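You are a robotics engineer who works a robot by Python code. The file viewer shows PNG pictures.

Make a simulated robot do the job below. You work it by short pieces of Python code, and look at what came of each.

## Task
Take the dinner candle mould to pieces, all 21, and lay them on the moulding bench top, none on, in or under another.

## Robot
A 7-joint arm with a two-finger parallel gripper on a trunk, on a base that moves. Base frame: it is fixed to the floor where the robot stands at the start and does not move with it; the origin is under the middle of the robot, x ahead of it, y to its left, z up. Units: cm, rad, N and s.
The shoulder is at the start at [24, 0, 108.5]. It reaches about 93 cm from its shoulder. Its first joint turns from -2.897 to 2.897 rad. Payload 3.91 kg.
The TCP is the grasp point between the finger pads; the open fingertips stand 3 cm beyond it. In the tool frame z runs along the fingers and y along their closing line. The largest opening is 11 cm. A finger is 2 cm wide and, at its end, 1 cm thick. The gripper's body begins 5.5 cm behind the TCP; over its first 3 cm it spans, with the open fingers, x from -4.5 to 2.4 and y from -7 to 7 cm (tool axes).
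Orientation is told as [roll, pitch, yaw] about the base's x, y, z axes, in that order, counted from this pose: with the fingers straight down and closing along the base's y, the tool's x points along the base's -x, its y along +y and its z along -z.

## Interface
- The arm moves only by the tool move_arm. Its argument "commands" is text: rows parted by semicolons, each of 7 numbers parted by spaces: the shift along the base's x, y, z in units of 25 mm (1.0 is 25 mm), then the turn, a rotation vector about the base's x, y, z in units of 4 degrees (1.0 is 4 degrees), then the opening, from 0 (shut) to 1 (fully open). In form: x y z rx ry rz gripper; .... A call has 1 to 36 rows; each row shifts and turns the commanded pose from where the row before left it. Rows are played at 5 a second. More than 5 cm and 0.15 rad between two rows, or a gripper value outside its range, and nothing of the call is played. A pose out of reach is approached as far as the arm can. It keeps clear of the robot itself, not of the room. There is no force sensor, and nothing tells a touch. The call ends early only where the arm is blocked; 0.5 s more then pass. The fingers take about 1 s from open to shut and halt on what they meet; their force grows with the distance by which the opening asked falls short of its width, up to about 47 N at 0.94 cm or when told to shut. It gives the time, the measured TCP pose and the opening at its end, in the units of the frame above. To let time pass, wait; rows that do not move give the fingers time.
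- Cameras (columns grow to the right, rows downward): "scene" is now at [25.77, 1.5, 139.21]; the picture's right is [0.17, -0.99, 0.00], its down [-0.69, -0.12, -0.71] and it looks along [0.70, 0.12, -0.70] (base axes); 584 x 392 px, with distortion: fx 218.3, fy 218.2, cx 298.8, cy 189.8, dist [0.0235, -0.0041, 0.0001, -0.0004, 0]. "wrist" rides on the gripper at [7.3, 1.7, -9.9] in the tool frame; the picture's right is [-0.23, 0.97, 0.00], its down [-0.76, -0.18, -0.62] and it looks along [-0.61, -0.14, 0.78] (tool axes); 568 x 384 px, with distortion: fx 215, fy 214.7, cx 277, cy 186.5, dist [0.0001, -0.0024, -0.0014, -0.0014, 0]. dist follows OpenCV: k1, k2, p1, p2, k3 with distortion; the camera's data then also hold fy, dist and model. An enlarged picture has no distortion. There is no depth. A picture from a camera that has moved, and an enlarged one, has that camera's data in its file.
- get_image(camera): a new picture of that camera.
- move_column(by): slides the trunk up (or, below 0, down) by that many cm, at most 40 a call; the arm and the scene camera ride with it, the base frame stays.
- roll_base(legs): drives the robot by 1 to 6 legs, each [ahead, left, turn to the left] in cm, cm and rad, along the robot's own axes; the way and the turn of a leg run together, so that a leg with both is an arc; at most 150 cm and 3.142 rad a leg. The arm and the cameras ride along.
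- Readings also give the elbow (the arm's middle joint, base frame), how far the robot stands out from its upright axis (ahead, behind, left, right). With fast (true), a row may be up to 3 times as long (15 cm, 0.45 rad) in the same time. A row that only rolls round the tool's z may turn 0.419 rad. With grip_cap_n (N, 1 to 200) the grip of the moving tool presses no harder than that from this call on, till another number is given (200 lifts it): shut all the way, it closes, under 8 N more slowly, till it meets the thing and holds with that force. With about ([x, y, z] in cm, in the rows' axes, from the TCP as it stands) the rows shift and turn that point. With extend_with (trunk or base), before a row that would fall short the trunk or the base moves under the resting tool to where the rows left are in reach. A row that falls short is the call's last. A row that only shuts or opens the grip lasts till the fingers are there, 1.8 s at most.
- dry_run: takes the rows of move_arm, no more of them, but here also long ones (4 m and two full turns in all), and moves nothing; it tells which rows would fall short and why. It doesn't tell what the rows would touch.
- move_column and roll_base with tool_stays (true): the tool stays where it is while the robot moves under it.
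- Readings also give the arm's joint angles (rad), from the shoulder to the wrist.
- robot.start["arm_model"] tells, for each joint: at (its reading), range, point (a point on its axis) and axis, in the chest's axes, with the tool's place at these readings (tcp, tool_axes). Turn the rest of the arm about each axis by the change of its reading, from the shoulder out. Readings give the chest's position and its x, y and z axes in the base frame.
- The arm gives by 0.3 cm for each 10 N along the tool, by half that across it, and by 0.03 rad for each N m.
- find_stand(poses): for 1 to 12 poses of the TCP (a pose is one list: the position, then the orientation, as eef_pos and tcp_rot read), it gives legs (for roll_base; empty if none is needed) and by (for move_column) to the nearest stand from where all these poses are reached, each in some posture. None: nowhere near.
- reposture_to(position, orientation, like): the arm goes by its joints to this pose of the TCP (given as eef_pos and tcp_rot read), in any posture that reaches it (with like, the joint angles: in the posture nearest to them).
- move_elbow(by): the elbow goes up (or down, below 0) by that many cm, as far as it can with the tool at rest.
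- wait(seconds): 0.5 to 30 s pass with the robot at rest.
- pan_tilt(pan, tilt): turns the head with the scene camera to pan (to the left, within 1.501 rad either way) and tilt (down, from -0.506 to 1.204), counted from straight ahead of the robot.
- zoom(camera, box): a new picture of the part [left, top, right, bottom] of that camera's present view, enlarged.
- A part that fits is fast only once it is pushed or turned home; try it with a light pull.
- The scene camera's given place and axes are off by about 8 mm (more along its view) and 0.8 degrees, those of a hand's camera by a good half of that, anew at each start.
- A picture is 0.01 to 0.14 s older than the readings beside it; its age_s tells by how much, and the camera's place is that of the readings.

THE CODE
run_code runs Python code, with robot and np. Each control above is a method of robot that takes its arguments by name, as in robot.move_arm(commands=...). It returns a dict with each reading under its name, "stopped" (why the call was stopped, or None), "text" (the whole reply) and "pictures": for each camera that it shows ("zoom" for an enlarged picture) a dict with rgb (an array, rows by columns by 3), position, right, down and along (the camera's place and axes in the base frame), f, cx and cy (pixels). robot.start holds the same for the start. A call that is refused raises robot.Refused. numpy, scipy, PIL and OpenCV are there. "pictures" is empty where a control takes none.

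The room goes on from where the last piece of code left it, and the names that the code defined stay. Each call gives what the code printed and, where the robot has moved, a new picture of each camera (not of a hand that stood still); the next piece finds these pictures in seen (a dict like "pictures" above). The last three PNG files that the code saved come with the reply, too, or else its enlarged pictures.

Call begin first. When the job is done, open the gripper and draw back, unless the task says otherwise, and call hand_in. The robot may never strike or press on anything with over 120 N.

Request:
begin()

```text
The code runs in /workdir/runs/start0.
clock: 0.0
eef_pos: [49.32, 25.64, 120.55]
tcp_rot: [0.001, 0.0, 0.0]
opening: 10.99
joint angles: [0.265, 1.967, -0.934, 1.866, -0.949, 1.997, -1.271]
elbow: [56.07, -5.71, 124.55]
trunk travel left (down, up): [-60.0, 8.2]
robot x, y, heading: [-0.32, -0.27, 0.0]
stands out: [63.3, 34.0, 34.0, 34.0]
chest position: [13.91, -0.03, 108.53]
chest axes: [[1.0, 0.0, 0.0], [0.0, 1.0, 0.0], [0.0, 0.0, 1.0]]
head pan, tilt: [0.169, 0.78]
at 0 s; pictures: scene, wrist
```

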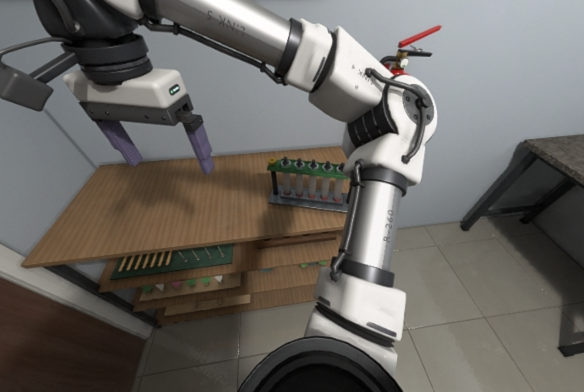

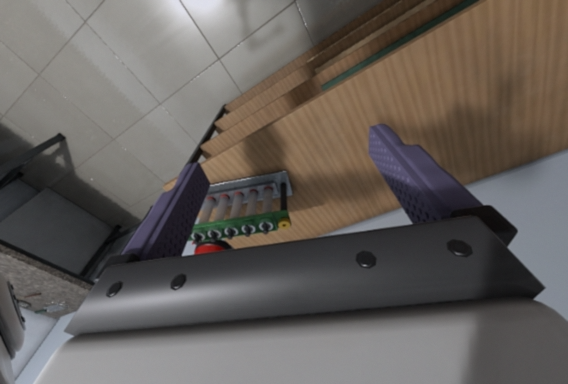

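```python
import json
s=robot.start
print({k:v for k,v in s.items() if k not in('pictures','text')})
for k,p in s['pictures'].items(): print(k,{a:b for a,b in p.items() if a!='rgb'})
z=robot.zoom(camera='scene',box=[255,135,365,225])
z=robot.zoom(camera='wrist',box=[180,160,310,260])
```

```text
{'stopped': None, 'clock': 0.0, 'eef_pos': [49.32, 25.64, 120.55], 'tcp_rot': [0.001, 0.0, 0.0], 'opening': 10.99, 'joint angles': [0.265, 1.967, -0.934, 1.866, -0.949, 1.997, -1.271], 'elbow': [56.07, -5.71, 124.55], 'trunk travel left (down, up)': [-60.0, 8.2], 'robot x, y, heading': [-0.32, -0.27, 0.0], 'stands out': [63.3, 34.0, 34.0, 34.0], 'chest position': [13.91, -0.03, 108.53], 'chest axes': [[1.0, 0.0, 0.0], [0.0, 1.0, 0.0], [0.0, 0.0, 1.0]], 'head pan, tilt': [0.169, 0.78], 'arm_model': {'at': [0.26512, 1.96768, -0.9334, 1.86576, -0.95033, 1.99613, -1.27043], 'range': [[-2.86234, 2.86234], [-1.15192, 2.16421], [-2.56563, 2.56563], [0.03491, 2.56563], [-2.86234, 2.86234], [-2.00713, 2.00713], [-3.00197, 3.00197]], 'point': [[10.0, 0.0, 10.0], [10.0, 0.0, 0.0], [19.61, -2.61, 4.17], [42.0, -5.75, 15.85], [41.89, 4.31, 22.47], [35.29, 25.61, 32.58], [35.29, 25.61, 25.58]], 'axis': [[0.0, 0.0, -1.0], [-0.262, -0.9651, 0.0], [0.8901, -0.2416, 0.3865], [-0.4557, -0.493, 0.7412], [-0.2696, 0.87, 0.4128], [-0.9551, -0.2962, 0.0003], [-0.0003, 0.0001, -1.0]], 'slides': [False, False, False, False, False, False, False], 'tcp': [35.28, 25.61, 12.08], 'tool_axes': [[-1.0, -0.0004, 0.0003], [-0.0004, 1.0, 0.0001], [-0.0003, 0.0001, -1.0]]}}
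scene {'position': array([ 25.77,   1.5 , 139.21]), 'right': array([ 0.1688, -0.9857,  0.    ]), 'down': array([-0.6934, -0.1187, -0.7107]), 'along': array([ 0.7005,  0.1199, -0.7035]), 'f': 218.3, 'cx': 298.8, 'cy': 189.8, 'fy': 218.2, 'dist': array([ 0.0235, -0.0041,  0.0001, -0.0004,  0.    ]), 'model': 'radial', 'age_s': 0.119}
wrist {'position': array([ 42.  ,  27.38, 130.41]), 'right': array([ 2.277e-01,  9.737e-01, -9.000e-04]), 'down': array([ 0.7622, -0.1776,  0.6225]), 'along': array([ 0.606 , -0.1425, -0.7826]), 'f': 215.0, 'cx': 277.0, 'cy': 186.5, 'fy': 214.7, 'dist': array([ 0.0001, -0.0024, -0.0014, -0.0014,  0.    ]), 'model': 'radial', 'age_s': 0.118}
at 0 s; pictures: 002_zoom.png, 003_zoom.png
```

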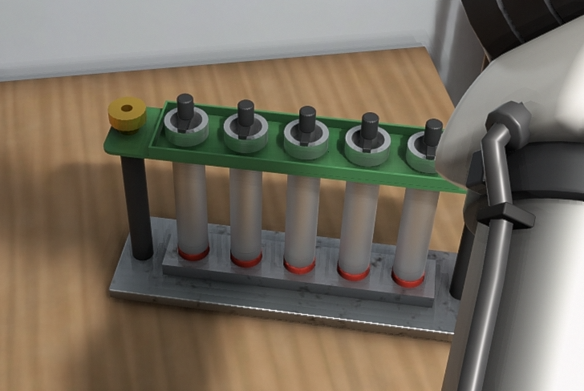

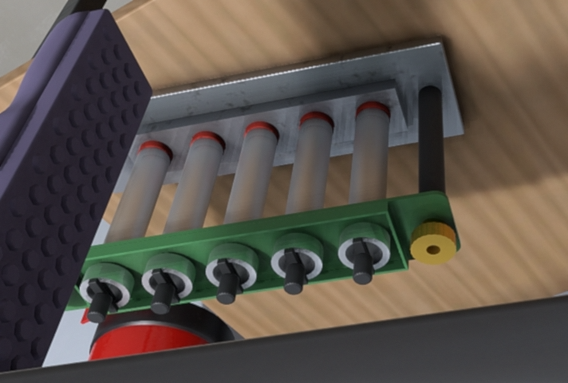

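```python
import cv2, time
from PIL import Image
from scipy.spatial.transform import Rotation as R
def ray(p,u,v):
    if 'dist' in p and p.get('dist') is not None and np.any(p['dist']):
        K=np.array([[p['f'],0,p['cx']],[0,p.get('fy',p['f']),p['cy']],[0,0,1]])
        x,y=cv2.undistortPoints(np.array([[[u,v]]],float),K,np.array(p['dist'],float))[0,0]
    else:
        x=(u-p['cx'])/p['f']; y=(v-p['cy'])/p.get('fy',p['f'])
    d=x*np.array(p['right'])+y*np.array(p['down'])+np.array(p['along'])
    return np.array(p['position'],float), d/np.linalg.norm(d)
def onz(p,u,v,z):
    o,d=ray(p,u,v); return o+d*(z-o[2])/d[2]
def tri(obs):
    A=np.zeros((3,3));b=np.zeros(3);L=[]
    for p,u,v in obs:
        o,d=ray(p,u,v);M=np.eye(3)-np.outer(d,d);A+=M;b+=M@o;L.append((M,o))
    X=np.linalg.solve(A,b)
    return X.round(2),[round(float(np.linalg.norm(M@(X-o))),2) for M,o in L]
def proj(p,X):
    X=np.atleast_2d(X)-np.array(p['position'])
    c=np.stack([X@p['right'],X@p['down'],X@p['along']],1)
    K=np.array([[p['f'],0,p['cx']],[0,p.get('fy',p['f']),p['cy']],[0,0,1]])
    D=np.array(p['dist'],float) if p.get('dist') is not None else np.zeros(5)
    return cv2.projectPoints(c,np.zeros(3),np.zeros(3),K,D)[0][:,0]
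z1=robot.zoom(camera='scene',box=[255,135,365,225])['pictures']['zoom']
z2=z['pictures']['zoom']
print({a:b for a,b in z1.items() if a!='rgb'})
for n,a,b in [('nut',(127,108),(433,250)),('pin1',(185,98),(363,277)),('pin5',(434,124),(96,317)),('basecorner',(110,292),(442,42))]:
    print(n,tri([(z1,*a),(z2,*b)]))
S=s['pictures']['scene']
for uv in [(22,265),(99,166),(335,146),(340,232),(250,238)]:
    print(uv,onz(S,*uv,80))
```

```text
{'position': array([ 25.77,   1.5 , 139.21]), 'right': array([ 0.1688, -0.9857,  0.    ]), 'down': array([-0.6934, -0.1187, -0.7107]), 'along': array([ 0.7005,  0.1199, -0.7035]), 'f': 950.8, 'cx': 243.4, 'cy': 238.3, 'age_s': 0.119}
nut (array([81.25, 19.94, 95.63]), [0.15, 0.15])
pin1 (array([81.23, 15.42, 97.06]), [0.21, 0.21])
pin5 (array([81.13, -2.78, 97.09]), [0.22, 0.22])
basecorner (array([77.15, 21.91, 78.95]), [0.23, 0.23])
(22, 265) [42.13617611 82.92301752 80.        ]
(99, 166) [84.58793529 97.7120259  80.        ]
(335, 146) [117.31907142  -0.56425161  80.        ]
(340, 232) [67.91528867 -4.75305112 80.        ]
(250, 238) [60.88470682 23.08228835 80.        ]
at 0 s; pictures: 004_zoom.png
```

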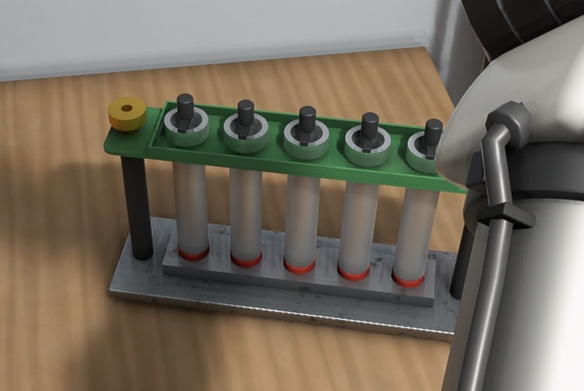

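```python
R0=np.diag([-1.,1,-1])
def RM(rpy): return R.from_euler('xyz',rpy).as_matrix()@R0
def RPY(M): return R.from_matrix(M@R0).as_euler('xyz')
st={'r':s,'g':1.0}
def upd(r):
    if 'eef_pos' in r: st['r']=r
    return r
def pos(): return np.array(st['r']['eef_pos'],float)
def rot(): return RM(st['r']['tcp_rot'])
def show(r=None):
    r=r or st['r']
    print('t',r['clock'],'pos',r['eef_pos'],'rot',r['tcp_rot'],'open',r['opening'],'q',r['joint angles'],'stop',r['stopped'])
def rows_between(p0,M0,p1,M1,g,step=3.0,astep=0.12):
    d=np.array(p1,float)-p0; rv=R.from_matrix(M1@M0.T).as_rotvec()
    n=max(1,int(np.ceil(np.linalg.norm(d)/step-1e-6)),int(np.ceil(np.linalg.norm(rv)/astep-1e-6)))
    return [list(d/n/2.5)+list(np.degrees(rv)/n/4)+[g]]*n
def fmt(rows): return '; '.join(' '.join('%.5f'%x for x in r) for r in rows)
def play(rows,**kw):
    r=None
    for i in range(0,len(rows),36):
        r=upd(robot.move_arm(commands=fmt(rows[i:i+36]),**kw))
        if r['stopped']: print('STOPPED',r['stopped']);break
    st['g']=rows[-1][6]
    return r
def goto(p=None,rpy=None,g=None,step=3.0,astep=0.12,M=None,**kw):
    if g is None: g=st['g']
    if p is None: p=pos()
    if M is None: M=rot() if rpy is None else RM(rpy)
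    return play(rows_between(pos(),rot(),p,M,g,step,astep),**kw)
def img(c): return robot.get_image(camera=c)['pictures'][c]
def zoom(c,box): return robot.zoom(camera=c,box=[int(b) for b in box])['pictures']['zoom']
r=goto([70,10,120],[0,0,0]);show();print(r['text'])
```

```text
t 2.3 pos [69.89, 9.65, 119.93] rot [0.001, 0.002, 0.002] open 10.99 q [0.639, 1.958, -1.103, 1.534, -1.154, 2.018, -2.059] stop None
clock: 2.3
eef_pos: [69.89, 9.65, 119.93]
tcp_rot: [0.001, 0.002, 0.002]
opening: 10.99
joint angles: [0.639, 1.958, -1.103, 1.534, -1.154, 2.018, -2.059]
elbow: [52.06, -17.14, 123.53]
joints allow a turn about the tool's z of: [5.061, -0.873]
trunk travel left (down, up): [-60.0, 8.2]
robot x, y, heading: [-0.32, -0.27, 0.0]
stands out: [74.8, 34.0, 34.0, 34.0]
chest position: [13.91, -0.02, 108.57]
chest axes: [[1.0, 0.0, 0.0], [0.0, 1.0, -0.0001], [0.0, 0.0001, 1.0]]
head pan, tilt: [0.169, 0.78]
at 2 s; pictures: scene, wrist
```

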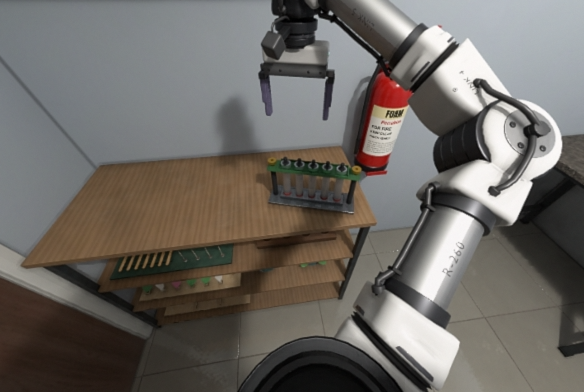

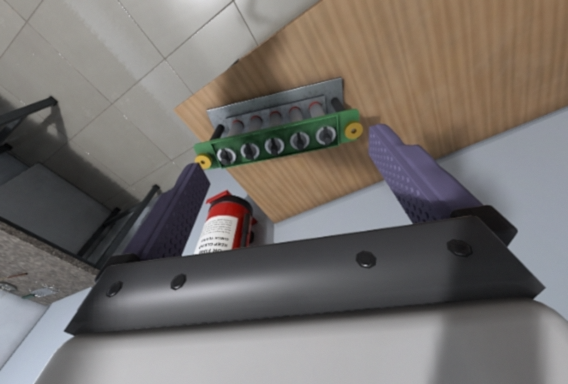

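```python
zs=zoom('scene',[255,140,375,220])
zw=zoom('wrist',[275,70,375,170])
zw2=zoom('wrist',[185,95,285,185])
```

```text
at 2 s; pictures: 007_zoom.png, 008_zoom.png, 009_zoom.png
```

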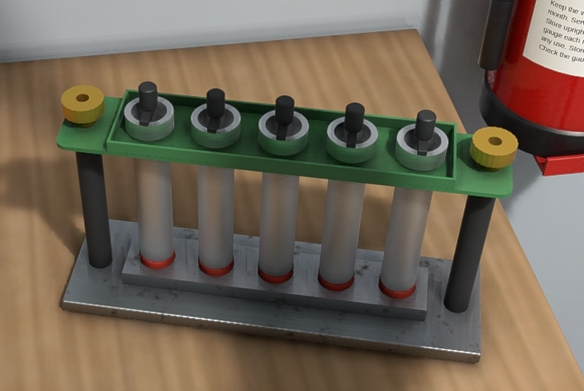

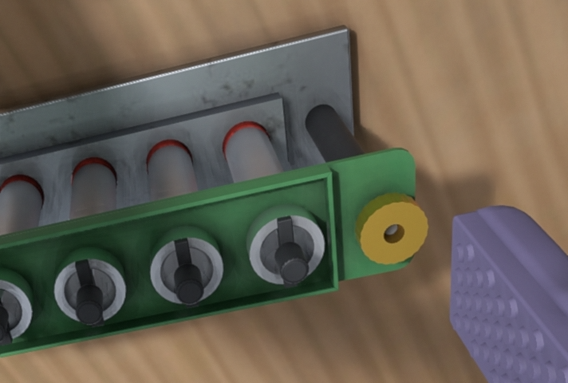

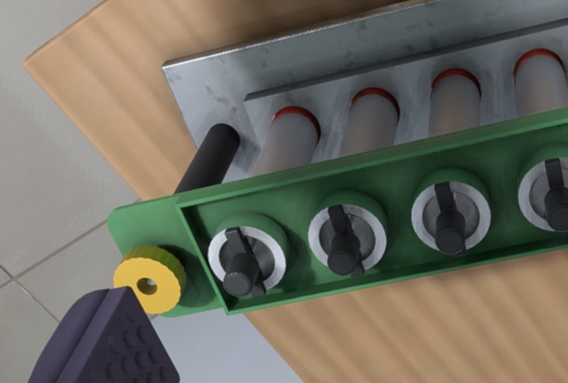

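```python
S=img('scene');W=img('wrist')
print(tri([(S,376,224),(W,177,108)]), tri([(S,341,146),(W,274,222)]))
for uv in [(22,266),(99,166),(341,146),(376,224)]:
    print(uv,onz(S,*uv,78))
print(tri([(zs,495,141),(zw2,148,285)]),tri([(zs,82,97),(zw,393,233)]))
print(tri([(zs,426,115),(zw2,239,283)]),tri([(zs,148,87),(zw,293,270)]))
print(tri([(zs,480,356),(zw2,162,66)]),tri([(zs,62,303),(zw,347,28)]))
import os;print(os.listdir('.'))
```

```text
(array([ 74.16, -16.36,  78.25]), [0.58, 0.58]) (array([115.84,  -2.68,  80.72]), [0.79, 0.79])
(22, 266) [42.44194321 85.41101433 78.        ]
(99, 166) [ 86.5962528  101.01609596  78.        ]
(341, 146) [120.95482742  -3.56235408  78.        ]
(376, 224) [ 74.77300182 -16.99282506  78.        ]
(array([80.01, -6.89, 96.51]), [0.36, 0.36]) (array([79.42, 19.69, 97.3 ]), [0.31, 0.31])
(array([79.93, -2.38, 98.06]), [0.35, 0.35]) (array([79.6 , 15.29, 98.46]), [0.32, 0.32])
(array([75.45, -8.52, 81.11]), [0.43, 0.43]) (array([75.09, 21.51, 81.71]), [0.38, 0.38])
['now.json', '.link', '.new', '.mark', '.shown', 'printed.txt', 'pics']
at 2 s; pictures: none, as the robot has not moved
```

```python
r=upd(robot.roll_base(legs=[[4,14,0]]));print(r['text'])
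r=upd(robot.pan_tilt(pan=0.0,tilt=0.78))
r=goto([70,8,112],[0,0,0]);show()
```

```text
clock: 4.3
eef_pos: [74.01, 23.27, 119.96]
tcp_rot: [0.001, 0.0, 0.0]
opening: 10.99
joint angles: [0.641, 1.96, -1.101, 1.536, -1.155, 2.016, -2.056]
elbow: [56.12, -3.34, 123.71]
trunk travel left (down, up): [-60.0, 8.2]
robot x, y, heading: [4.3, 13.71, 0.001]
stands out: [74.8, 34.0, 34.0, 34.0]
chest position: [18.01, 13.76, 108.57]
chest axes: [[1.0, 0.0002, -0.0001], [-0.0002, 1.0, -0.0003], [0.0001, 0.0003, 1.0]]
head pan, tilt: [0.169, 0.78]
t 7.1 pos [69.71, 8.19, 111.97] rot [0.003, 0.0, 0.002] open 10.99 q [1.152, 1.904, -1.166, 1.873, -1.117, 1.831, -2.292] stop None
at 7 s; pictures: scene, wrist
```

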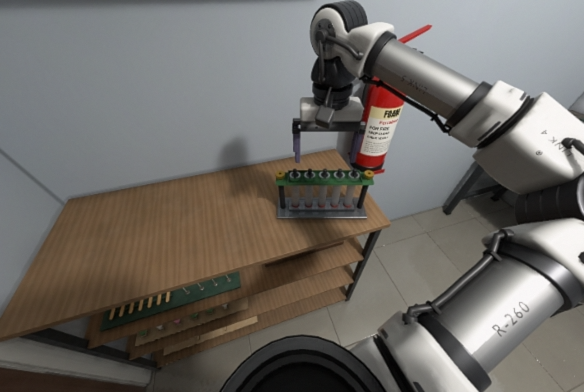

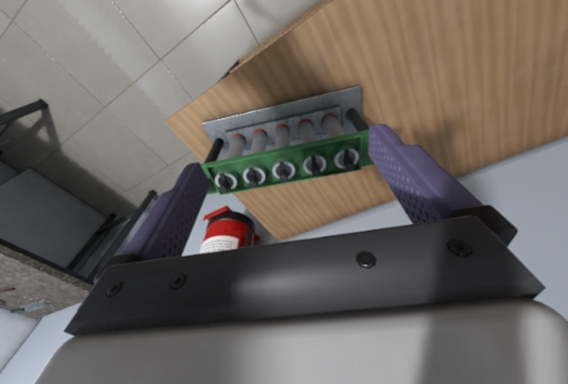

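```python
cum=np.zeros(3);p0=pos()
am=s['arm_model']
def fk(q):
    T=np.eye(4)
    for i in range(7):
        a=np.array(am['axis'][i]);a=a/np.linalg.norm(a);p=np.array(am['point'][i])
        Ri=R.from_rotvec(a*(q[i]-am['at'][i])).as_matrix();Ti=np.eye(4);Ti[:3,:3]=Ri;Ti[:3,3]=p-Ri@p;T=T@Ti
    return T[:3,:3]@np.array(am['tcp'])+T[:3,3], T[:3,:3]@np.array(am['tool_axes']).T
for d in [(0,0,0),(0,0,2),(0,0,-2),(0,2,0),(0,-2,0),(-2,0,0),(2,0,0),(0,0,0),(0,0,2),(0,0,-2)]:
    r=play([list(np.array(d)/2.5)+[0,0,0,1]]);cum+=d
    W=img('wrist')
    print(d,(pos()-cum).round(2),r['tcp_rot'],(W['position']-cum).round(2),(fk(r['joint angles'])[0]+np.array(r['chest position'])-cum).round(2),r['chest position'],list(r['pictures'].keys()))
```

```text
(0, 0, 0) [ 69.72   8.16 112.  ] [0.001, 0.0, 0.0] [ 62.46   9.89 121.78] [ 69.7    8.12 111.98] [18.01, 13.77, 108.58] []
(0, 0, 2) [ 69.69   8.1  112.16] [0.001, 0.0, 0.0] [ 62.4    9.86 122.04] [ 69.72   8.08 112.17] [18.0, 13.78, 108.58] []
(0, 0, -2) [ 69.72   8.03 111.96] [0.001, 0.0, 0.0] [ 62.33   9.96 121.85] [ 69.7    8.09 111.93] [18.0, 13.77, 108.58] []
(0, 2, 0) [ 69.72   8.23 111.97] [-0.001, 0.0, 0.0] [ 62.44   9.88 121.78] [ 69.77   8.23 112.  ] [18.01, 13.77, 108.58] []
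(0, -2, 0) [ 69.78   8.05 111.84] [0.003, 0.0, 0.0] [ 62.48   9.78 121.77] [ 69.78   8.08 111.92] [18.01, 13.78, 108.58] []
(-2, 0, 0) [ 69.64   7.98 111.86] [0.001, -0.002, 0.0] [ 62.47   9.69 121.62] [ 69.67   7.97 111.86] [18.08, 13.74, 108.41] []
(2, 0, 0) [ 69.85   8.04 111.91] [0.001, 0.002, 0.0] [ 62.53   9.71 121.78] [ 69.79   8.08 111.93] [18.05, 13.74, 108.42] []
(0, 0, 0) [ 69.85   8.03 111.89] [0.001, 0.002, 0.0] [ 62.52   9.71 121.75] [ 69.78   8.09 111.97] [18.07, 13.75, 108.42] []
(0, 0, 2) [ 69.79   8.   111.94] [0.001, 0.0, 0.0] [ 62.37   9.78 121.8 ] [ 69.78   8.08 111.92] [18.07, 13.74, 108.42] []
(0, 0, -2) [ 69.61   8.14 111.92] [0.001, 0.002, 0.0] [ 62.27   9.95 121.7 ] [ 69.63   8.11 111.88] [18.07, 13.73, 108.42] []
at 13 s; pictures: scene, wrist
```

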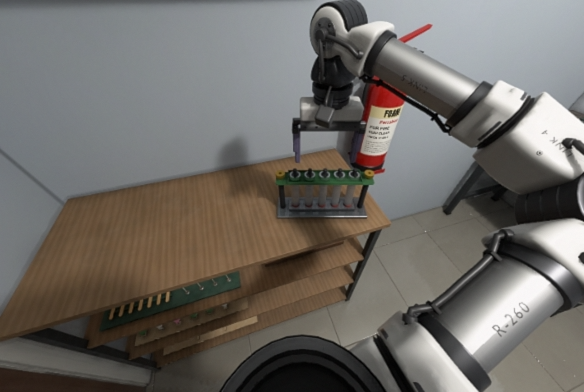

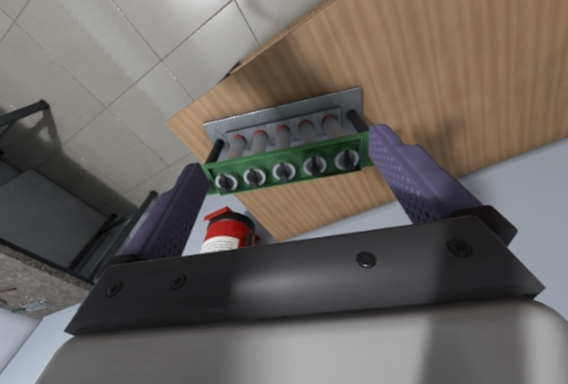

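```python
st['p']=np.array([69.73,8.08,111.93]);st['M']=RM([0.001,0,0])
def play(rows,**kw):
    r=None
    for i in range(0,len(rows),36):
        ch=rows[i:i+36]
        r=upd(robot.move_arm(commands=fmt(ch),**kw))
        for w in ch:
            st['p']=st['p']+np.array(w[:3])*2.5
            st['M']=R.from_rotvec(np.radians(np.array(w[3:6])*4)).as_matrix()@st['M']
        st['g']=ch[-1][6]
        if r['stopped']:
            print('STOPPED',r['stopped']);print(r['text']);resync();raise RuntimeError('stopped')
    return r
def resync(): st['p']=pos();st['M']=rot()
def err():
    return (pos()-st['p']).round(2),R.from_matrix(rot()@st['M'].T).as_rotvec().round(3)
def mk(p=None,rpy=None,g=None,step=3.0,astep=0.12,M=None,p0=None,M0=None):
    if p0 is None:p0=st['p']
    if M0 is None:M0=st['M']
    if g is None: g=st['g']
    if p is None: p=p0
    if M is None: M=M0 if rpy is None else RM(rpy)
    return rows_between(np.array(p0,float),M0,p,M,g,step,astep)
def goto(p=None,rpy=None,g=None,step=3.0,astep=0.12,M=None,**kw):
    return play(mk(p,rpy,g,step,astep,M),**kw)
def dry(wps):
    p0,M0=st['p'],st['M'];rows=[]
    for p,M in wps:
        M=np.array(M,float)
        if M.shape==(3,):M=RM(M)
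        rows+=rows_between(np.array(p0,float),M0,p,M,st['g'],1e3,1e3);p0,M0=np.array(p,float),M
    return robot.dry_run(commands=fmt(rows))['text']
def show(r=None):
    r=r or st['r']
    print('t',r['clock'],'pos',r['eef_pos'],'rot',r['tcp_rot'],'open',r['opening'],'q',r['joint angles'],'err',*err())
print(dry([([68,12,96],[0,-0.785,0])]))
print(robot.dry_run(commands='0 0 0 0 0 0 1').keys())
```

```text
would fall short: row 1 (row 1: joint 4 at its end (1 is at the shoulder); short by 1.4 cm and 0.07 rad; the last pose is in reach with the trunk moved by -10.0 cm; with extend_with the robot looks for a place from which the rows are in reach)
dict_keys(['stopped', 'text', 'every row is in reach', 'pictures'])
at 13 s; pictures: scene, wrist
```

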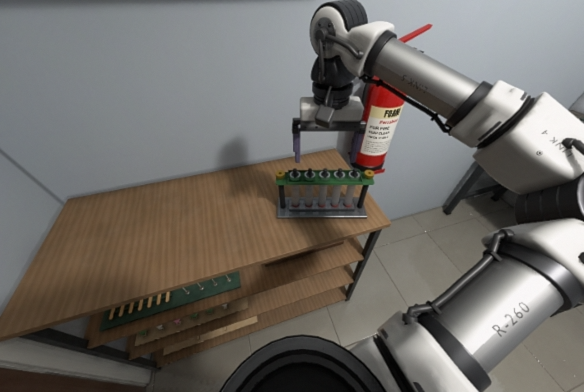

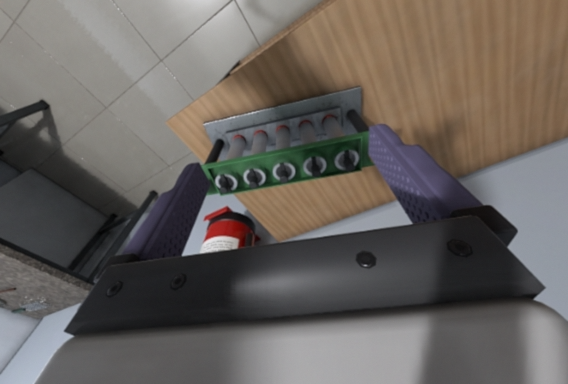

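```python
print(dry([([72,7,102],[0,-0.6,0])]))
goto([72,7,102],[0,-0.6,0]);show()
V={}
def snap(name,box=None):
    W=img('wrist') if box is None else zoom('wrist',box)
    W['tcp']=pos();W['M']=rot();W['cp']=st['p'].copy();W['cM']=st['M'].copy();W['q']=st['r']['joint angles']
    V[name]=W;return W
W=snap('f0')
print(proj(W,[[80,19.7,97],[80,-6.9,97],[80,19.7,80],[80,-6.9,80]]))
```

```text
every row is in reach
t 14.7 pos [72.14, 7.12, 102.08] rot [-0.008, -0.596, 0.002] open 10.99 q [1.381, 1.691, -1.288, 2.332, -1.791, 1.365, -2.131] err [0.14 0.12 0.08] [-0.007  0.004 -0.003]
[[420.82858328 131.82802363]
 [159.23342911 183.30025396]
 [372.35447308   4.15236484]
 [164.81698806  63.22367172]]
at 15 s; pictures: scene, wrist
```

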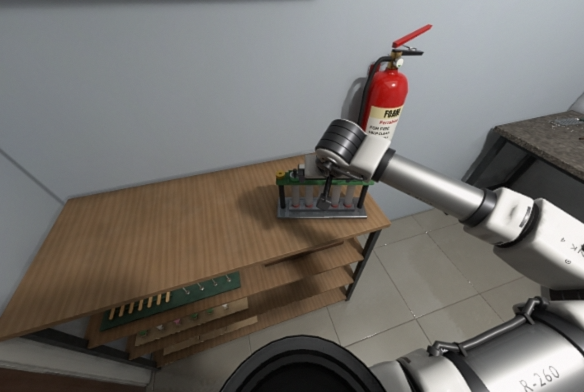

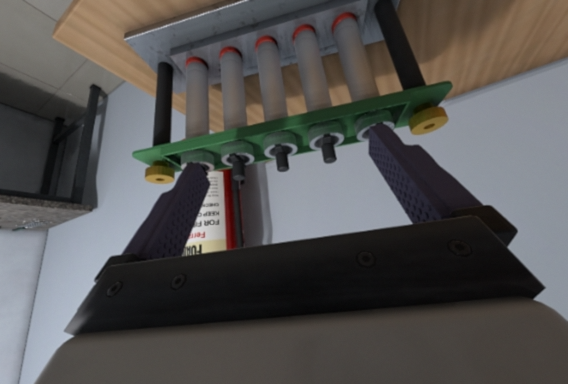

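```python
def look(X,half,name,cam='wrist',up=(0,0,1),size=(760,570),base=None,save=True):
    """upright virtual pinhole view centred on X, half = half width in cm at X"""
    P=base or img(cam)
    o=np.array(P['position']);X=np.array(X,float);al=X-o;dist=np.linalg.norm(al);al/=dist
    rt=np.cross(al,up);rt/=np.linalg.norm(rt);dn=np.cross(al,rt)
    w,h=size;f=w/2*dist/half
    v=dict(position=o,right=rt,down=dn,along=al,f=f,cx=w/2,cy=h/2)
    cs=np.array([o+al+rt*(a-w/2)/f+dn*(b-h/2)/f for a,b in[(0,0),(w,0),(0,h),(w,h)]])
    uv=proj(P,cs);H,Wd=P['rgb'].shape[:2]
    box=[max(0,uv[:,0].min()-1),max(0,uv[:,1].min()-1),min(Wd,uv[:,0].max()+2),min(H,uv[:,1].max()+2)]
    Z=zoom(cam,box)
    def KR(p): return np.array([[p['f'],0,p['cx']],[0,p.get('fy',p['f']),p['cy']],[0,0,1]])@np.array([p['right'],p['down'],p['along']])
    v['rgb']=cv2.warpPerspective(np.ascontiguousarray(Z['rgb']),KR(v)@np.linalg.inv(KR(Z)),size,flags=cv2.INTER_CUBIC)
    v['Z']=Z;v['tcp']=pos();v['M']=rot();v['cam']=cam
    V[name]=v
    if save: Image.fromarray(v['rgb']).save(name+'.png')
    return v
look([80,18,95.5],5,'a1');look([80,8,96],5,'a2');look([80,14,84],7,'a3')
```

```text
at 15 s; pictures: a1.png, a2.png, a3.png
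```

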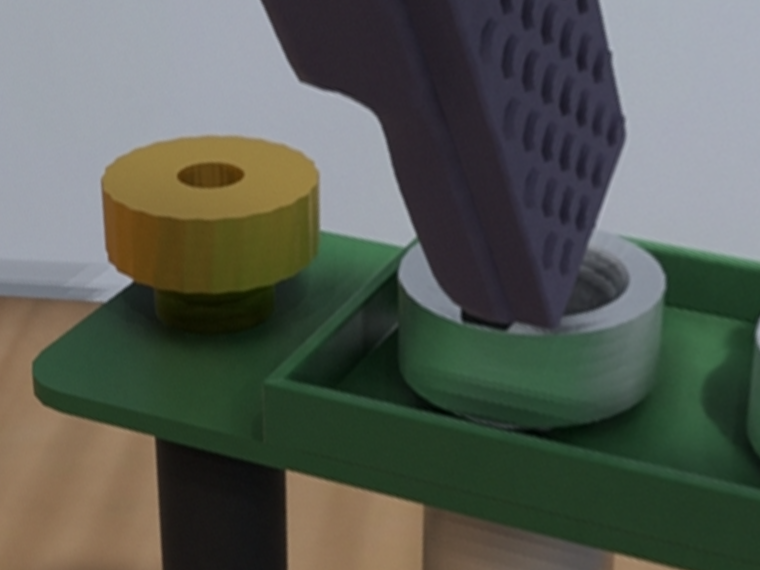

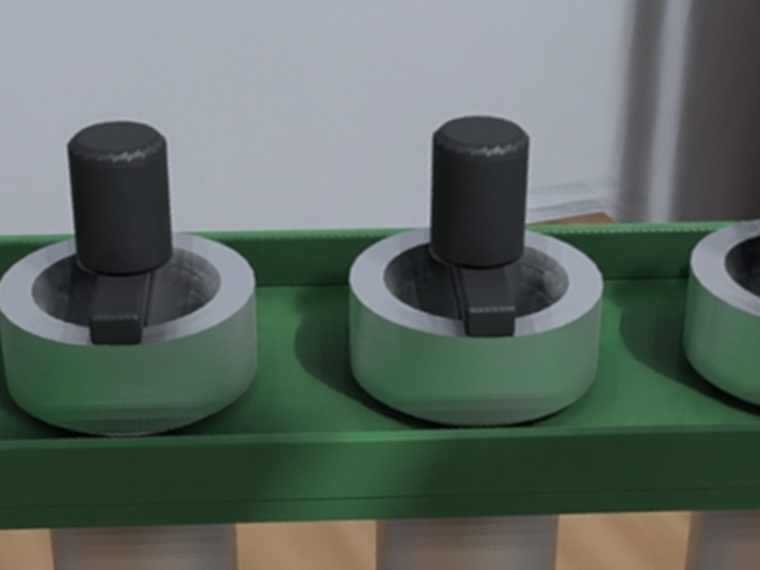

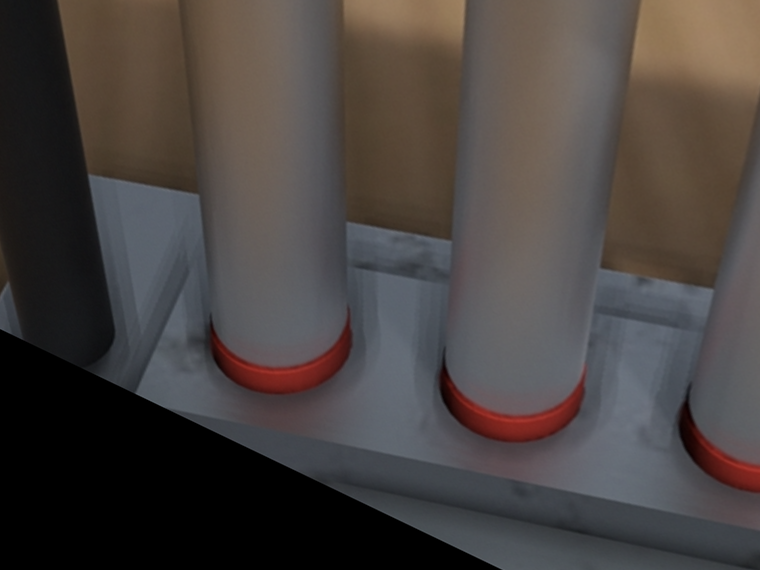

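```python
def KR(p): return np.array([[p['f'],0,p['cx']],[0,p.get('fy',p['f']),p['cy']],[0,0,1]])@np.array([p['right'],p['down'],p['along']])
def zoom_at(X,half,cam='wrist',P=None):
    P=P or img(cam);X=np.array(X,float)
    cs=np.array([X+[a*half,b*half,0] for a in(-1,1) for b in (-1,1)])
    uv=proj(P,cs);H,Wd=P['rgb'].shape[:2]
    box=[max(0,uv[:,0].min()-1),max(0,uv[:,1].min()-1),min(Wd,uv[:,0].max()+2),min(H,uv[:,1].max()+2)]
    if box[2]-box[0]<16 or box[3]-box[1]<16: return None
    Z=zoom(cam,box);Z['tcp']=pos();Z['M']=rot();Z['cp']=st['p'].copy();Z['cM']=st['M'].copy();Z['cam']=cam
    return Z
def ortho(Z,X,half,n=300):
    # top-down picture of the plane z=X[2]; picture up = +x, right = -y
    s_=2*half/n;X=np.array(X,float)
    A=np.stack([[0,-s_,0],[-s_,0,0],X+[half,half,0]-np.array(Z['position'])],1)
    return cv2.warpPerspective(np.ascontiguousarray(Z['rgb']),KR(Z)@A,(n,n),flags=cv2.INTER_CUBIC|cv2.WARP_INVERSE_MAP)
def o2w(X,half,n,u,v): s_=2*half/n; return np.array(X,float)+[half-v*s_,half-u*s_,0]
def montage(ims,cols,name):
    h=max(i.shape[0] for i in ims);w=max(i.shape[1] for i in ims);rows=(len(ims)+cols-1)//cols
    M=np.zeros((rows*h,cols*w,3),np.uint8)
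    for k,i in enumerate(ims):M[k//cols*h:k//cols*h+i.shape[0],k%cols*w:k%cols*w+i.shape[1]]=i
    Image.fromarray(M).save(name+'.png')
feat={'nL':[80.3,19.7,96.5],'nR':[80.3,-6.9,96.5]}
for i in range(5): feat['t%d'%i]=[80.3,15.3-4.45*i,95.6]
cal=[]
def collect(tag):
    P=img('wrist')
    for k,X in feat.items():
        X=np.array(X);d=X-P['position']
        if d@P['along']<3: continue
        u,v=proj(P,X)[0]
        if 20<u<548 and 15<v<225:
            Z=zoom_at(X,3,P=P)
            if Z is not None: cal.append((tag,k,Z))
collect('f0')
goto([76,14,106],[0,0,0]);show();collect('v0')
goto([80,19.7,104],[0,0,0]);show();collect('v1')
for j,yw in enumerate([-1.57,-3.14]):
    goto([80,19.7,104],[0,0,yw]);show();collect('y%d'%j)
print([(a,b) for a,b,c in cal])
montage([ortho(Z,feat[k],3,200) for t,k,Z in cal],7,'m')
```

```text
t 16.2 pos [76.02, 14.18, 106.21] rot [-0.004, 0.005, -0.003] open 10.99 q [0.918, 1.861, -1.337, 1.754, -1.237, 1.744, -2.241] err [0.02 0.18 0.21] [-0.004  0.005 -0.003]
t 17.2 pos [80.24, 19.8, 103.92] rot [-0.005, 0.003, -0.003] open 10.99 q [0.724, 1.845, -1.419, 1.611, -1.288, 1.71, -2.213] err [ 0.24  0.1  -0.08] [-0.005  0.003 -0.003]
t 20.4 pos [80.28, 19.77, 103.95] rot [-0.002, 0.002, -1.568] open 10.99 q [0.738, 1.925, -1.499, 1.614, -1.211, 1.623, -0.674] err [ 0.28  0.07 -0.05] [0.002 0.002 0.002]
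t 23.5 pos [80.01, 19.82, 104.0] rot [-0.004, 0.002, 3.137] open 10.99 q [0.74, 1.927, -1.494, 1.618, -1.21, 1.623, 0.908] err [ 0.01  0.12 -0.  ] [ 0.004 -0.002 -0.006]
[('f0', 'nL'), ('f0', 'nR'), ('f0', 't0'), ('f0', 't1'), ('f0', 't2'), ('f0', 't3'), ('f0', 't4'), ('v0', 'nL'), ('v0', 'nR'), ('v0', 't0'), ('v0', 't1'), ('v0', 't2'), ('v0', 't3'), ('v0', 't4'), ('v1', 'nL'), ('v1', 'nR'), ('v1', 't0'), ('v1', 't1'), ('v1', 't2'), ('v1', 't3'), ('v1', 't4'), ('y0', 'nL'), ('y0', 't0'), ('y0', 't1'), ('y0', 't2'), ('y1', 'nL'), ('y1', 't0'), ('y1', 't1'), ('y1', 't2'), ('y1', 't3')]
at 24 s; pictures: scene, wrist, m.png
```

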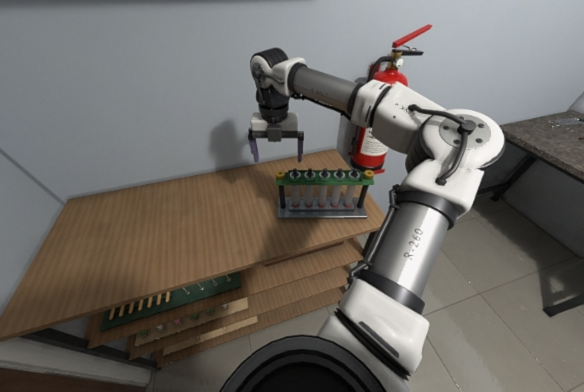

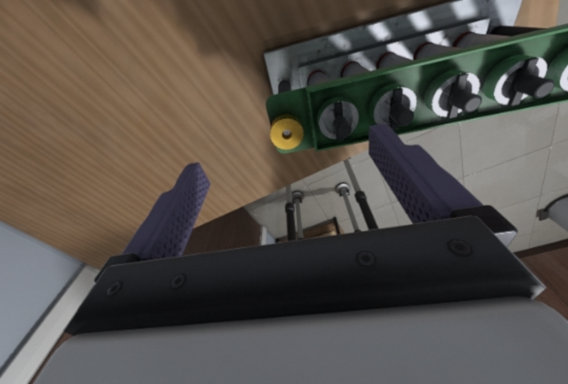

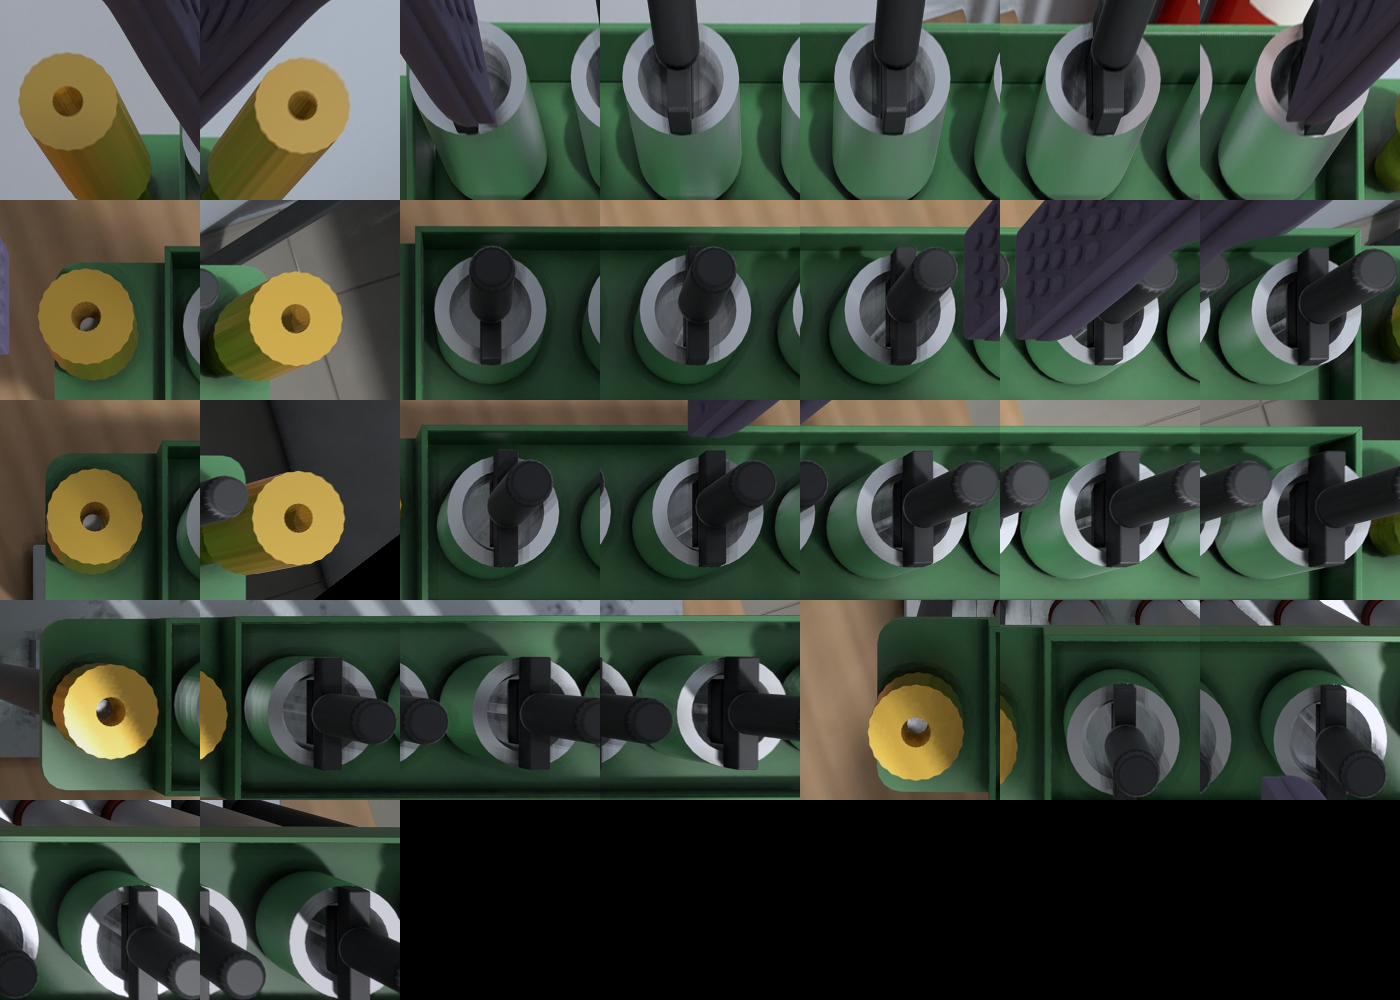

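```python
def turn_to(yaw_from,yaw_to,p=None):
    n=int(np.ceil(abs(yaw_to-yaw_from)/1.5))
    for k in range(1,n+1): goto(p,[0,0,yaw_from+(yaw_to-yaw_from)*k/n],astep=0.14)
goto([80,19.7,104],[0,0,-4.6]);show();collect('y2')
goto([80,6,110],[0,0,-4.6]);show();collect('y3')
goto([82,6,112],[0,0,-3.14]);show();collect('y4')
goto([80,-6.9,104],[0,0,-3.14]);show();collect('y5')
goto([80,-6.9,104],[0,0,-1.57]);show();collect('y6')
goto([80,-6.9,104],[0,0,0]);show();collect('y7')
goto([76,6,114],[0,0,0]);show();collect('y8')
from scipy import ndimage as ndi
def circ(im,rs,half,srch=1.3,c0=None):
    n=im.shape[0];s_=2*half/n
    g=cv2.GaussianBlur(im.astype(np.float32),(0,0),1.2)
    gx=cv2.Sobel(g,cv2.CV_32F,1,0);gy=cv2.Sobel(g,cv2.CV_32F,0,1)
    th=np.linspace(0,2*np.pi,90,endpoint=False);c,sn=np.cos(th),np.sin(th)
    def sc(u,v,k):
        tot=0
        for r_ in rs:
            x=u[...,None]+r_*k/s_*c;y=v[...,None]+r_*k/s_*sn
            xi=np.clip(np.round(x).astype(int),0,n-1);yi=np.clip(np.round(y).astype(int),0,n-1)
            a=np.linalg.norm(gx[yi,xi]*c[:,None]+gy[yi,xi]*sn[:,None],axis=-1)
            tot=tot+np.sqrt(np.minimum(a,150)).mean(-1)
        return tot/len(rs)
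    m=int(srch/s_);c0=c0 or (n//2,n//2)
    U,Vv=np.meshgrid(np.arange(c0[0]-m,c0[0]+m+1,2.),np.arange(c0[1]-m,c0[1]+m+1,2.))
    best=(-1,)
    for k in (0.97,1,1.03):
        S_=sc(U,Vv,k);i=np.unravel_index(S_.argmax(),S_.shape)
        if S_[i]>best[0]:best=(S_[i],U[i],Vv[i],k)
    U,Vv=np.meshgrid(best[1]+np.arange(-3,3.1,.5),best[2]+np.arange(-3,3.1,.5))
    for k in np.arange(0.94,1.061,0.01):
        S_=sc(U,Vv,k);i=np.unravel_index(S_.argmax(),S_.shape)
        if S_[i]>best[0]:best=(S_[i],U[i],Vv[i],k)
    return best
obs=[];ims=[]
for t,k,Z in cal:
    im=ortho(Z,feat[k],3,300);rs=[1.41,0.45] if k[0]=='n' else [1.67,1.22]
    b=circ(im,rs,3)
    X=o2w(feat[k],3,300,b[1],b[2]);obs.append((t,k,Z,X,b))
    im=im.copy()
    for r_ in rs: cv2.circle(im,(int(b[1]),int(b[2])),int(r_*b[3]*50),(255,0,0),1)
    im=cv2.resize(im,(150,150),interpolation=cv2.INTER_AREA);cv2.putText(im,'%d %s %s'%(len(obs)-1,t,k),(2,12),0,0.45,(255,255,0),1);ims.append(im)
montage(ims,10,'m')
```

```text
t 26.5 pos [80.22, 19.72, 104.01] rot [-0.005, 0.001, 1.679] open 10.99 q [0.745, 1.963, -1.531, 1.623, -1.182, 1.587, 2.354] err [0.22 0.02 0.01] [-0.    -0.005 -0.004]
t 27.9 pos [79.97, 5.97, 110.14] rot [-0.005, 0.0, 1.683] open 10.99 q [0.988, 2.0, -1.428, 1.527, -1.147, 1.714, 2.061] err [-0.03 -0.03  0.14] [ 0.001 -0.005 -0.   ]
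t 30.9 pos [82.1, 6.05, 111.93] rot [-0.003, -0.003, -3.142] open 10.99 q [0.888, 1.902, -1.319, 1.395, -1.267, 1.864, 0.593] err [ 0.1   0.05 -0.07] [ 0.003  0.003 -0.002]
t 32.6 pos [80.14, -6.95, 104.01] rot [-0.007, -0.003, 3.141] open 10.99 q [1.134, 1.794, -1.405, 1.459, -1.358, 1.756, 0.367] err [ 0.14 -0.05  0.01] [ 0.007  0.003 -0.002]
t 35.7 pos [80.25, -6.76, 103.78] rot [-0.002, 0.004, -1.569] open 10.99 q [1.126, 1.775, -1.384, 1.463, -1.381, 1.777, -1.197] err [ 0.25  0.14 -0.22] [0.004 0.002 0.001]
t 38.8 pos [80.18, -6.87, 104.09] rot [0.002, 0.004, 0.001] open 10.99 q [1.129, 1.792, -1.398, 1.461, -1.365, 1.765, -2.772] err [0.18 0.03 0.09] [0.002 0.004 0.001]
t 40.4 pos [75.88, 6.23, 113.85] rot [-0.001, 0.001, -0.003] open 10.99 q [1.04, 1.948, -1.243, 1.613, -1.162, 1.862, -2.443] err [-0.12  0.23 -0.15] [-0.001  0.001 -0.003]
at 40 s; pictures: scene, wrist, m.png
```

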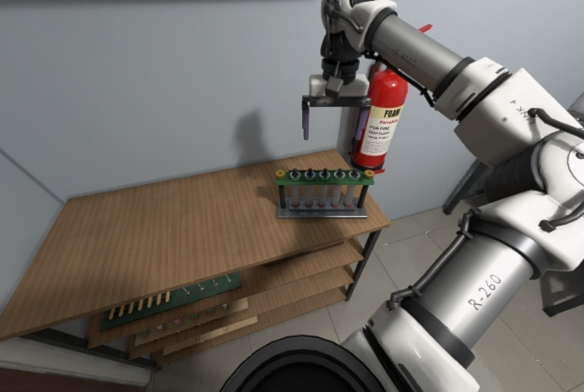

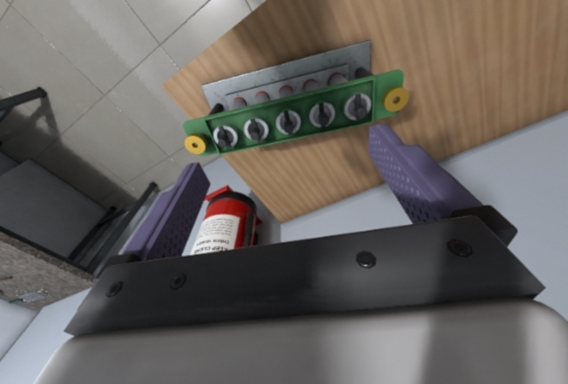

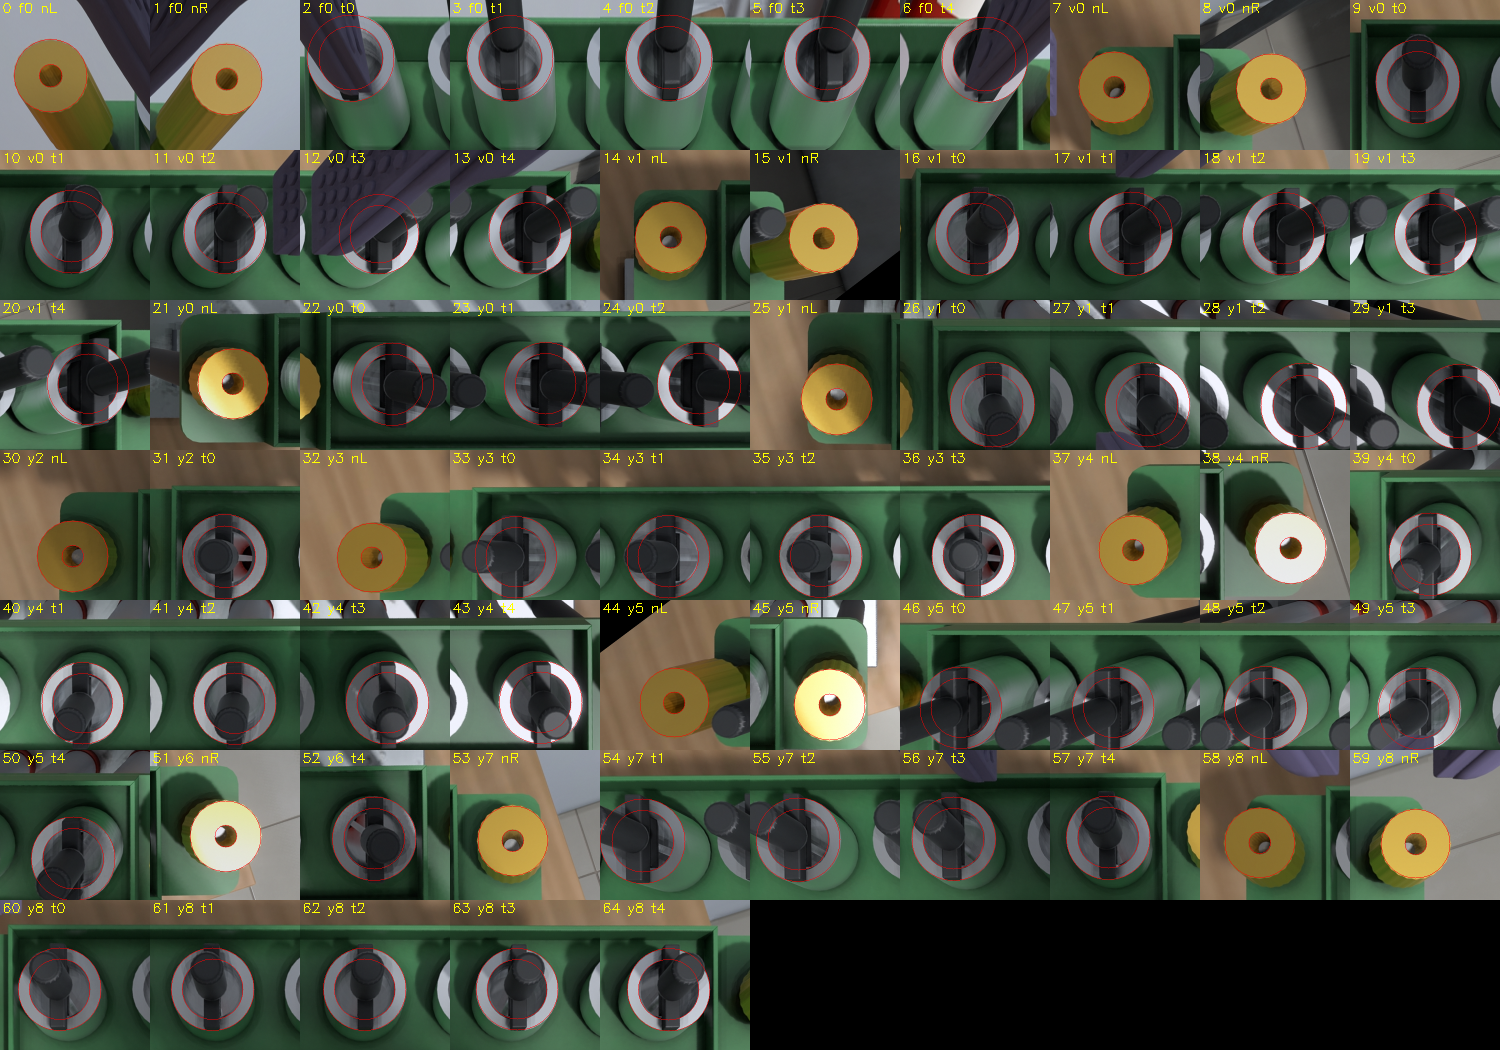

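```python
from scipy.optimize import least_squares
keys=list(feat);tags=sorted(set(o[0] for o in obs))
def Cm(Z): return np.array([Z['right'],Z['down'],Z['along']]).T
dat=[]
for t,k,Z,X,b in obs:
    d=Cm(Z).T@(X-Z['position']);dat.append((tags.index(t),keys.index(k),np.array(Z['position']),Cm(Z),d/np.linalg.norm(d)))
def res(x):
    dt,dr=x[:3],R.from_rotvec(x[3:6]).as_matrix();P=x[6:27].reshape(7,3);E=x[27:].reshape(-1,6);out=[]
    for ti,ki,o,C,d in dat:
        C2=R.from_rotvec(E[ti,3:]).as_matrix()@C@dr;o2=o+C@dt+E[ti,:3]
        e=C2.T@(P[ki]-o2);e/=np.linalg.norm(e);out+=list(np.cross(e,d)/0.001)
    return np.r_[out,(E[:,:3]/0.05).ravel(),(E[:,3:]/0.002).ravel(),dt/0.5,x[3:6]/0.01]
x0=np.r_[np.zeros(6),np.array([feat[k] for k in keys]).ravel(),np.zeros(6*len(tags))]
sol=least_squares(res,x0,loss='soft_l1');x=sol.x
cov=np.linalg.inv(sol.jac.T@sol.jac);sd=np.sqrt(np.diag(cov))
print('dt',x[:3].round(3),sd[:3].round(3),'dr',x[3:6].round(4),sd[3:6].round(4))
Pw=x[6:27].reshape(7,3)
for k,p in zip(keys,Pw):print(k,p.round(2))
print(sd[6:9].round(3),'rms',np.sqrt(np.mean(sol.fun[:3*len(dat)]**2)))
print(x[27:].reshape(-1,6).round(3))
HE=(x[:3].copy(),R.from_rotvec(x[3:6]).as_matrix())
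for t in tags:
    Z=[o[2] for o in obs if o[0]==t][0];print(t,(Z['M'].T@(Z['position']-Z['tcp'])).round(2))
```

```text
dt [-0.204 -0.337  0.367] [0.038 0.102 0.101] dr [-0.0081 -0.0096 -0.0004] [0.0031 0.0019 0.002 ]
nL [79.53 19.58 96.61]
nR [79.47 -6.75 96.61]
t0 [79.51 15.19 96.13]
t1 [79.51 10.8  96.12]
t2 [79.49  6.4  96.14]
t3 [79.48  2.02 96.12]
t4 [79.48 -2.37 96.13]
[0.036 0.032 0.123] rms 0.33852734073316343
[[ 0.015  0.001 -0.023 -0.001  0.     0.   ]
 [ 0.002 -0.002 -0.022  0.     0.     0.001]
 [-0.06   0.051  0.016 -0.     0.001  0.   ]
 [-0.058 -0.02   0.012 -0.001  0.001 -0.001]
 [-0.006 -0.002  0.021  0.     0.     0.003]
 [ 0.075 -0.014 -0.012 -0.001 -0.001  0.   ]
 [-0.002  0.019  0.008  0.001  0.    -0.001]
 [-0.001 -0.025 -0.005 -0.001 -0.    -0.003]
 [ 0.047 -0.001 -0.045  0.    -0.002  0.001]
 [-0.021 -0.04  -0.001 -0.001  0.    -0.001]
 [-0.014  0.011  0.067  0.003 -0.    -0.007]
 [ 0.03   0.03  -0.003  0.001 -0.001  0.001]]
f0 [ 7.37  1.74 -9.85]
v0 [ 7.27  1.68 -9.76]
v1 [ 7.34  1.64 -9.96]
y0 [ 7.28  1.67 -9.86]
y1 [ 7.42  1.64 -9.85]
y2 [ 7.33  1.91 -9.83]
y3 [ 7.36  1.81 -9.79]
y4 [ 7.35  1.62 -9.84]
y5 [ 7.2   1.8  -9.96]
y6 [ 7.45  1.6  -9.97]
y7 [ 7.39  1.77 -9.61]
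y8 [ 7.51  1.75 -9.83]
at 40 s; pictures: none, as the robot has not moved
```

```python
def fix(Z,cam):
    Z=dict(Z)
    if cam=='wrist':
        C=Cm(Z);Z['position']=np.array(Z['position'])+C@HE[0];C=C@HE[1];Z['right'],Z['down'],Z['along']=C.T
    return Z
def img(c): return fix(robot.get_image(camera=c)['pictures'][c],c)
def zoom(c,box): return fix(robot.zoom(camera=c,box=[int(b) for b in box])['pictures']['zoom'],c)
goto([68,26,106],[0,0,0]);show();A=zoom_at([74,26,79],9)
goto([72,36,104],[0,0,0]);show();B=zoom_at([74,26,79],9)
goto([66,18,106],[0,0,0]);show();C_=zoom_at([74,26,79],9)
def ncc(a,b):
    a=a.astype(np.float32).mean(2);b=b.astype(np.float32).mean(2)
    a=cv2.GaussianBlur(a,(0,0),1)-cv2.GaussianBlur(a,(0,0),8);b=cv2.GaussianBlur(b,(0,0),1)-cv2.GaussianBlur(b,(0,0),8)
    return (a*b).sum()/np.sqrt((a*a).sum()*(b*b).sum())
for z_ in np.arange(77,82,0.2):
    X=[72,29,z_];o=[ortho(P,X,4,200) for P in (A,B,C_)];print(round(z_,1),round(ncc(o[0],o[1]),2),round(ncc(o[0],o[2]),2),round(ncc(o[1],o[2]),2))
montage([ortho(P,[76,24,80],9,450) for P in (A,B,C_)],3,'m')
```

```text
t 42.5 pos [67.88, 26.24, 106.12] rot [0.001, 0.001, -0.003] open 10.99 q [0.766, 1.923, -1.302, 1.974, -1.138, 1.665, -1.864] err [-0.12  0.24  0.12] [ 0.001  0.001 -0.003]
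t 43.7 pos [71.99, 36.15, 103.79] rot [0.0, 0.004, -0.004] open 10.99 q [0.45, 1.915, -1.447, 1.737, -1.206, 1.632, -1.819] err [-0.01  0.15 -0.21] [ 0.     0.004 -0.004]
t 45.5 pos [66.03, 17.89, 105.78] rot [0.004, 0.002, -0.003] open 10.99 q [1.012, 1.866, -1.232, 2.091, -1.141, 1.702, -1.983] err [ 0.03 -0.11 -0.22] [ 0.004  0.002 -0.003]
77.0 -0.43 -0.46 -0.1
77.2 -0.43 -0.45 -0.13
77.4 -0.42 -0.43 -0.16
77.6 -0.39 -0.4 -0.18
77.8 -0.34 -0.35 -0.21
78.0 -0.27 -0.29 -0.25
78.2 -0.17 -0.21 -0.31
78.4 -0.06 -0.11 -0.37
78.6 0.07 -0.01 -0.42
78.8 0.21 0.12 -0.42
79.0 0.36 0.25 -0.35
79.2 0.5 0.39 -0.2
79.4 0.63 0.52 0.03
79.6 0.73 0.65 0.3
79.8 0.8 0.77 0.57
80.0 0.81 0.86 0.78
80.2 0.78 0.92 0.85
80.4 0.7 0.95 0.74
80.6 0.59 0.93 0.51
80.8 0.45 0.87 0.22
81.0 0.3 0.78 -0.05
81.2 0.15 0.66 -0.26
81.4 0.01 0.52 -0.38
81.6 -0.12 0.36 -0.42
81.8 -0.23 0.21 -0.39
at 45 s; pictures: scene, wrist, m.png
```

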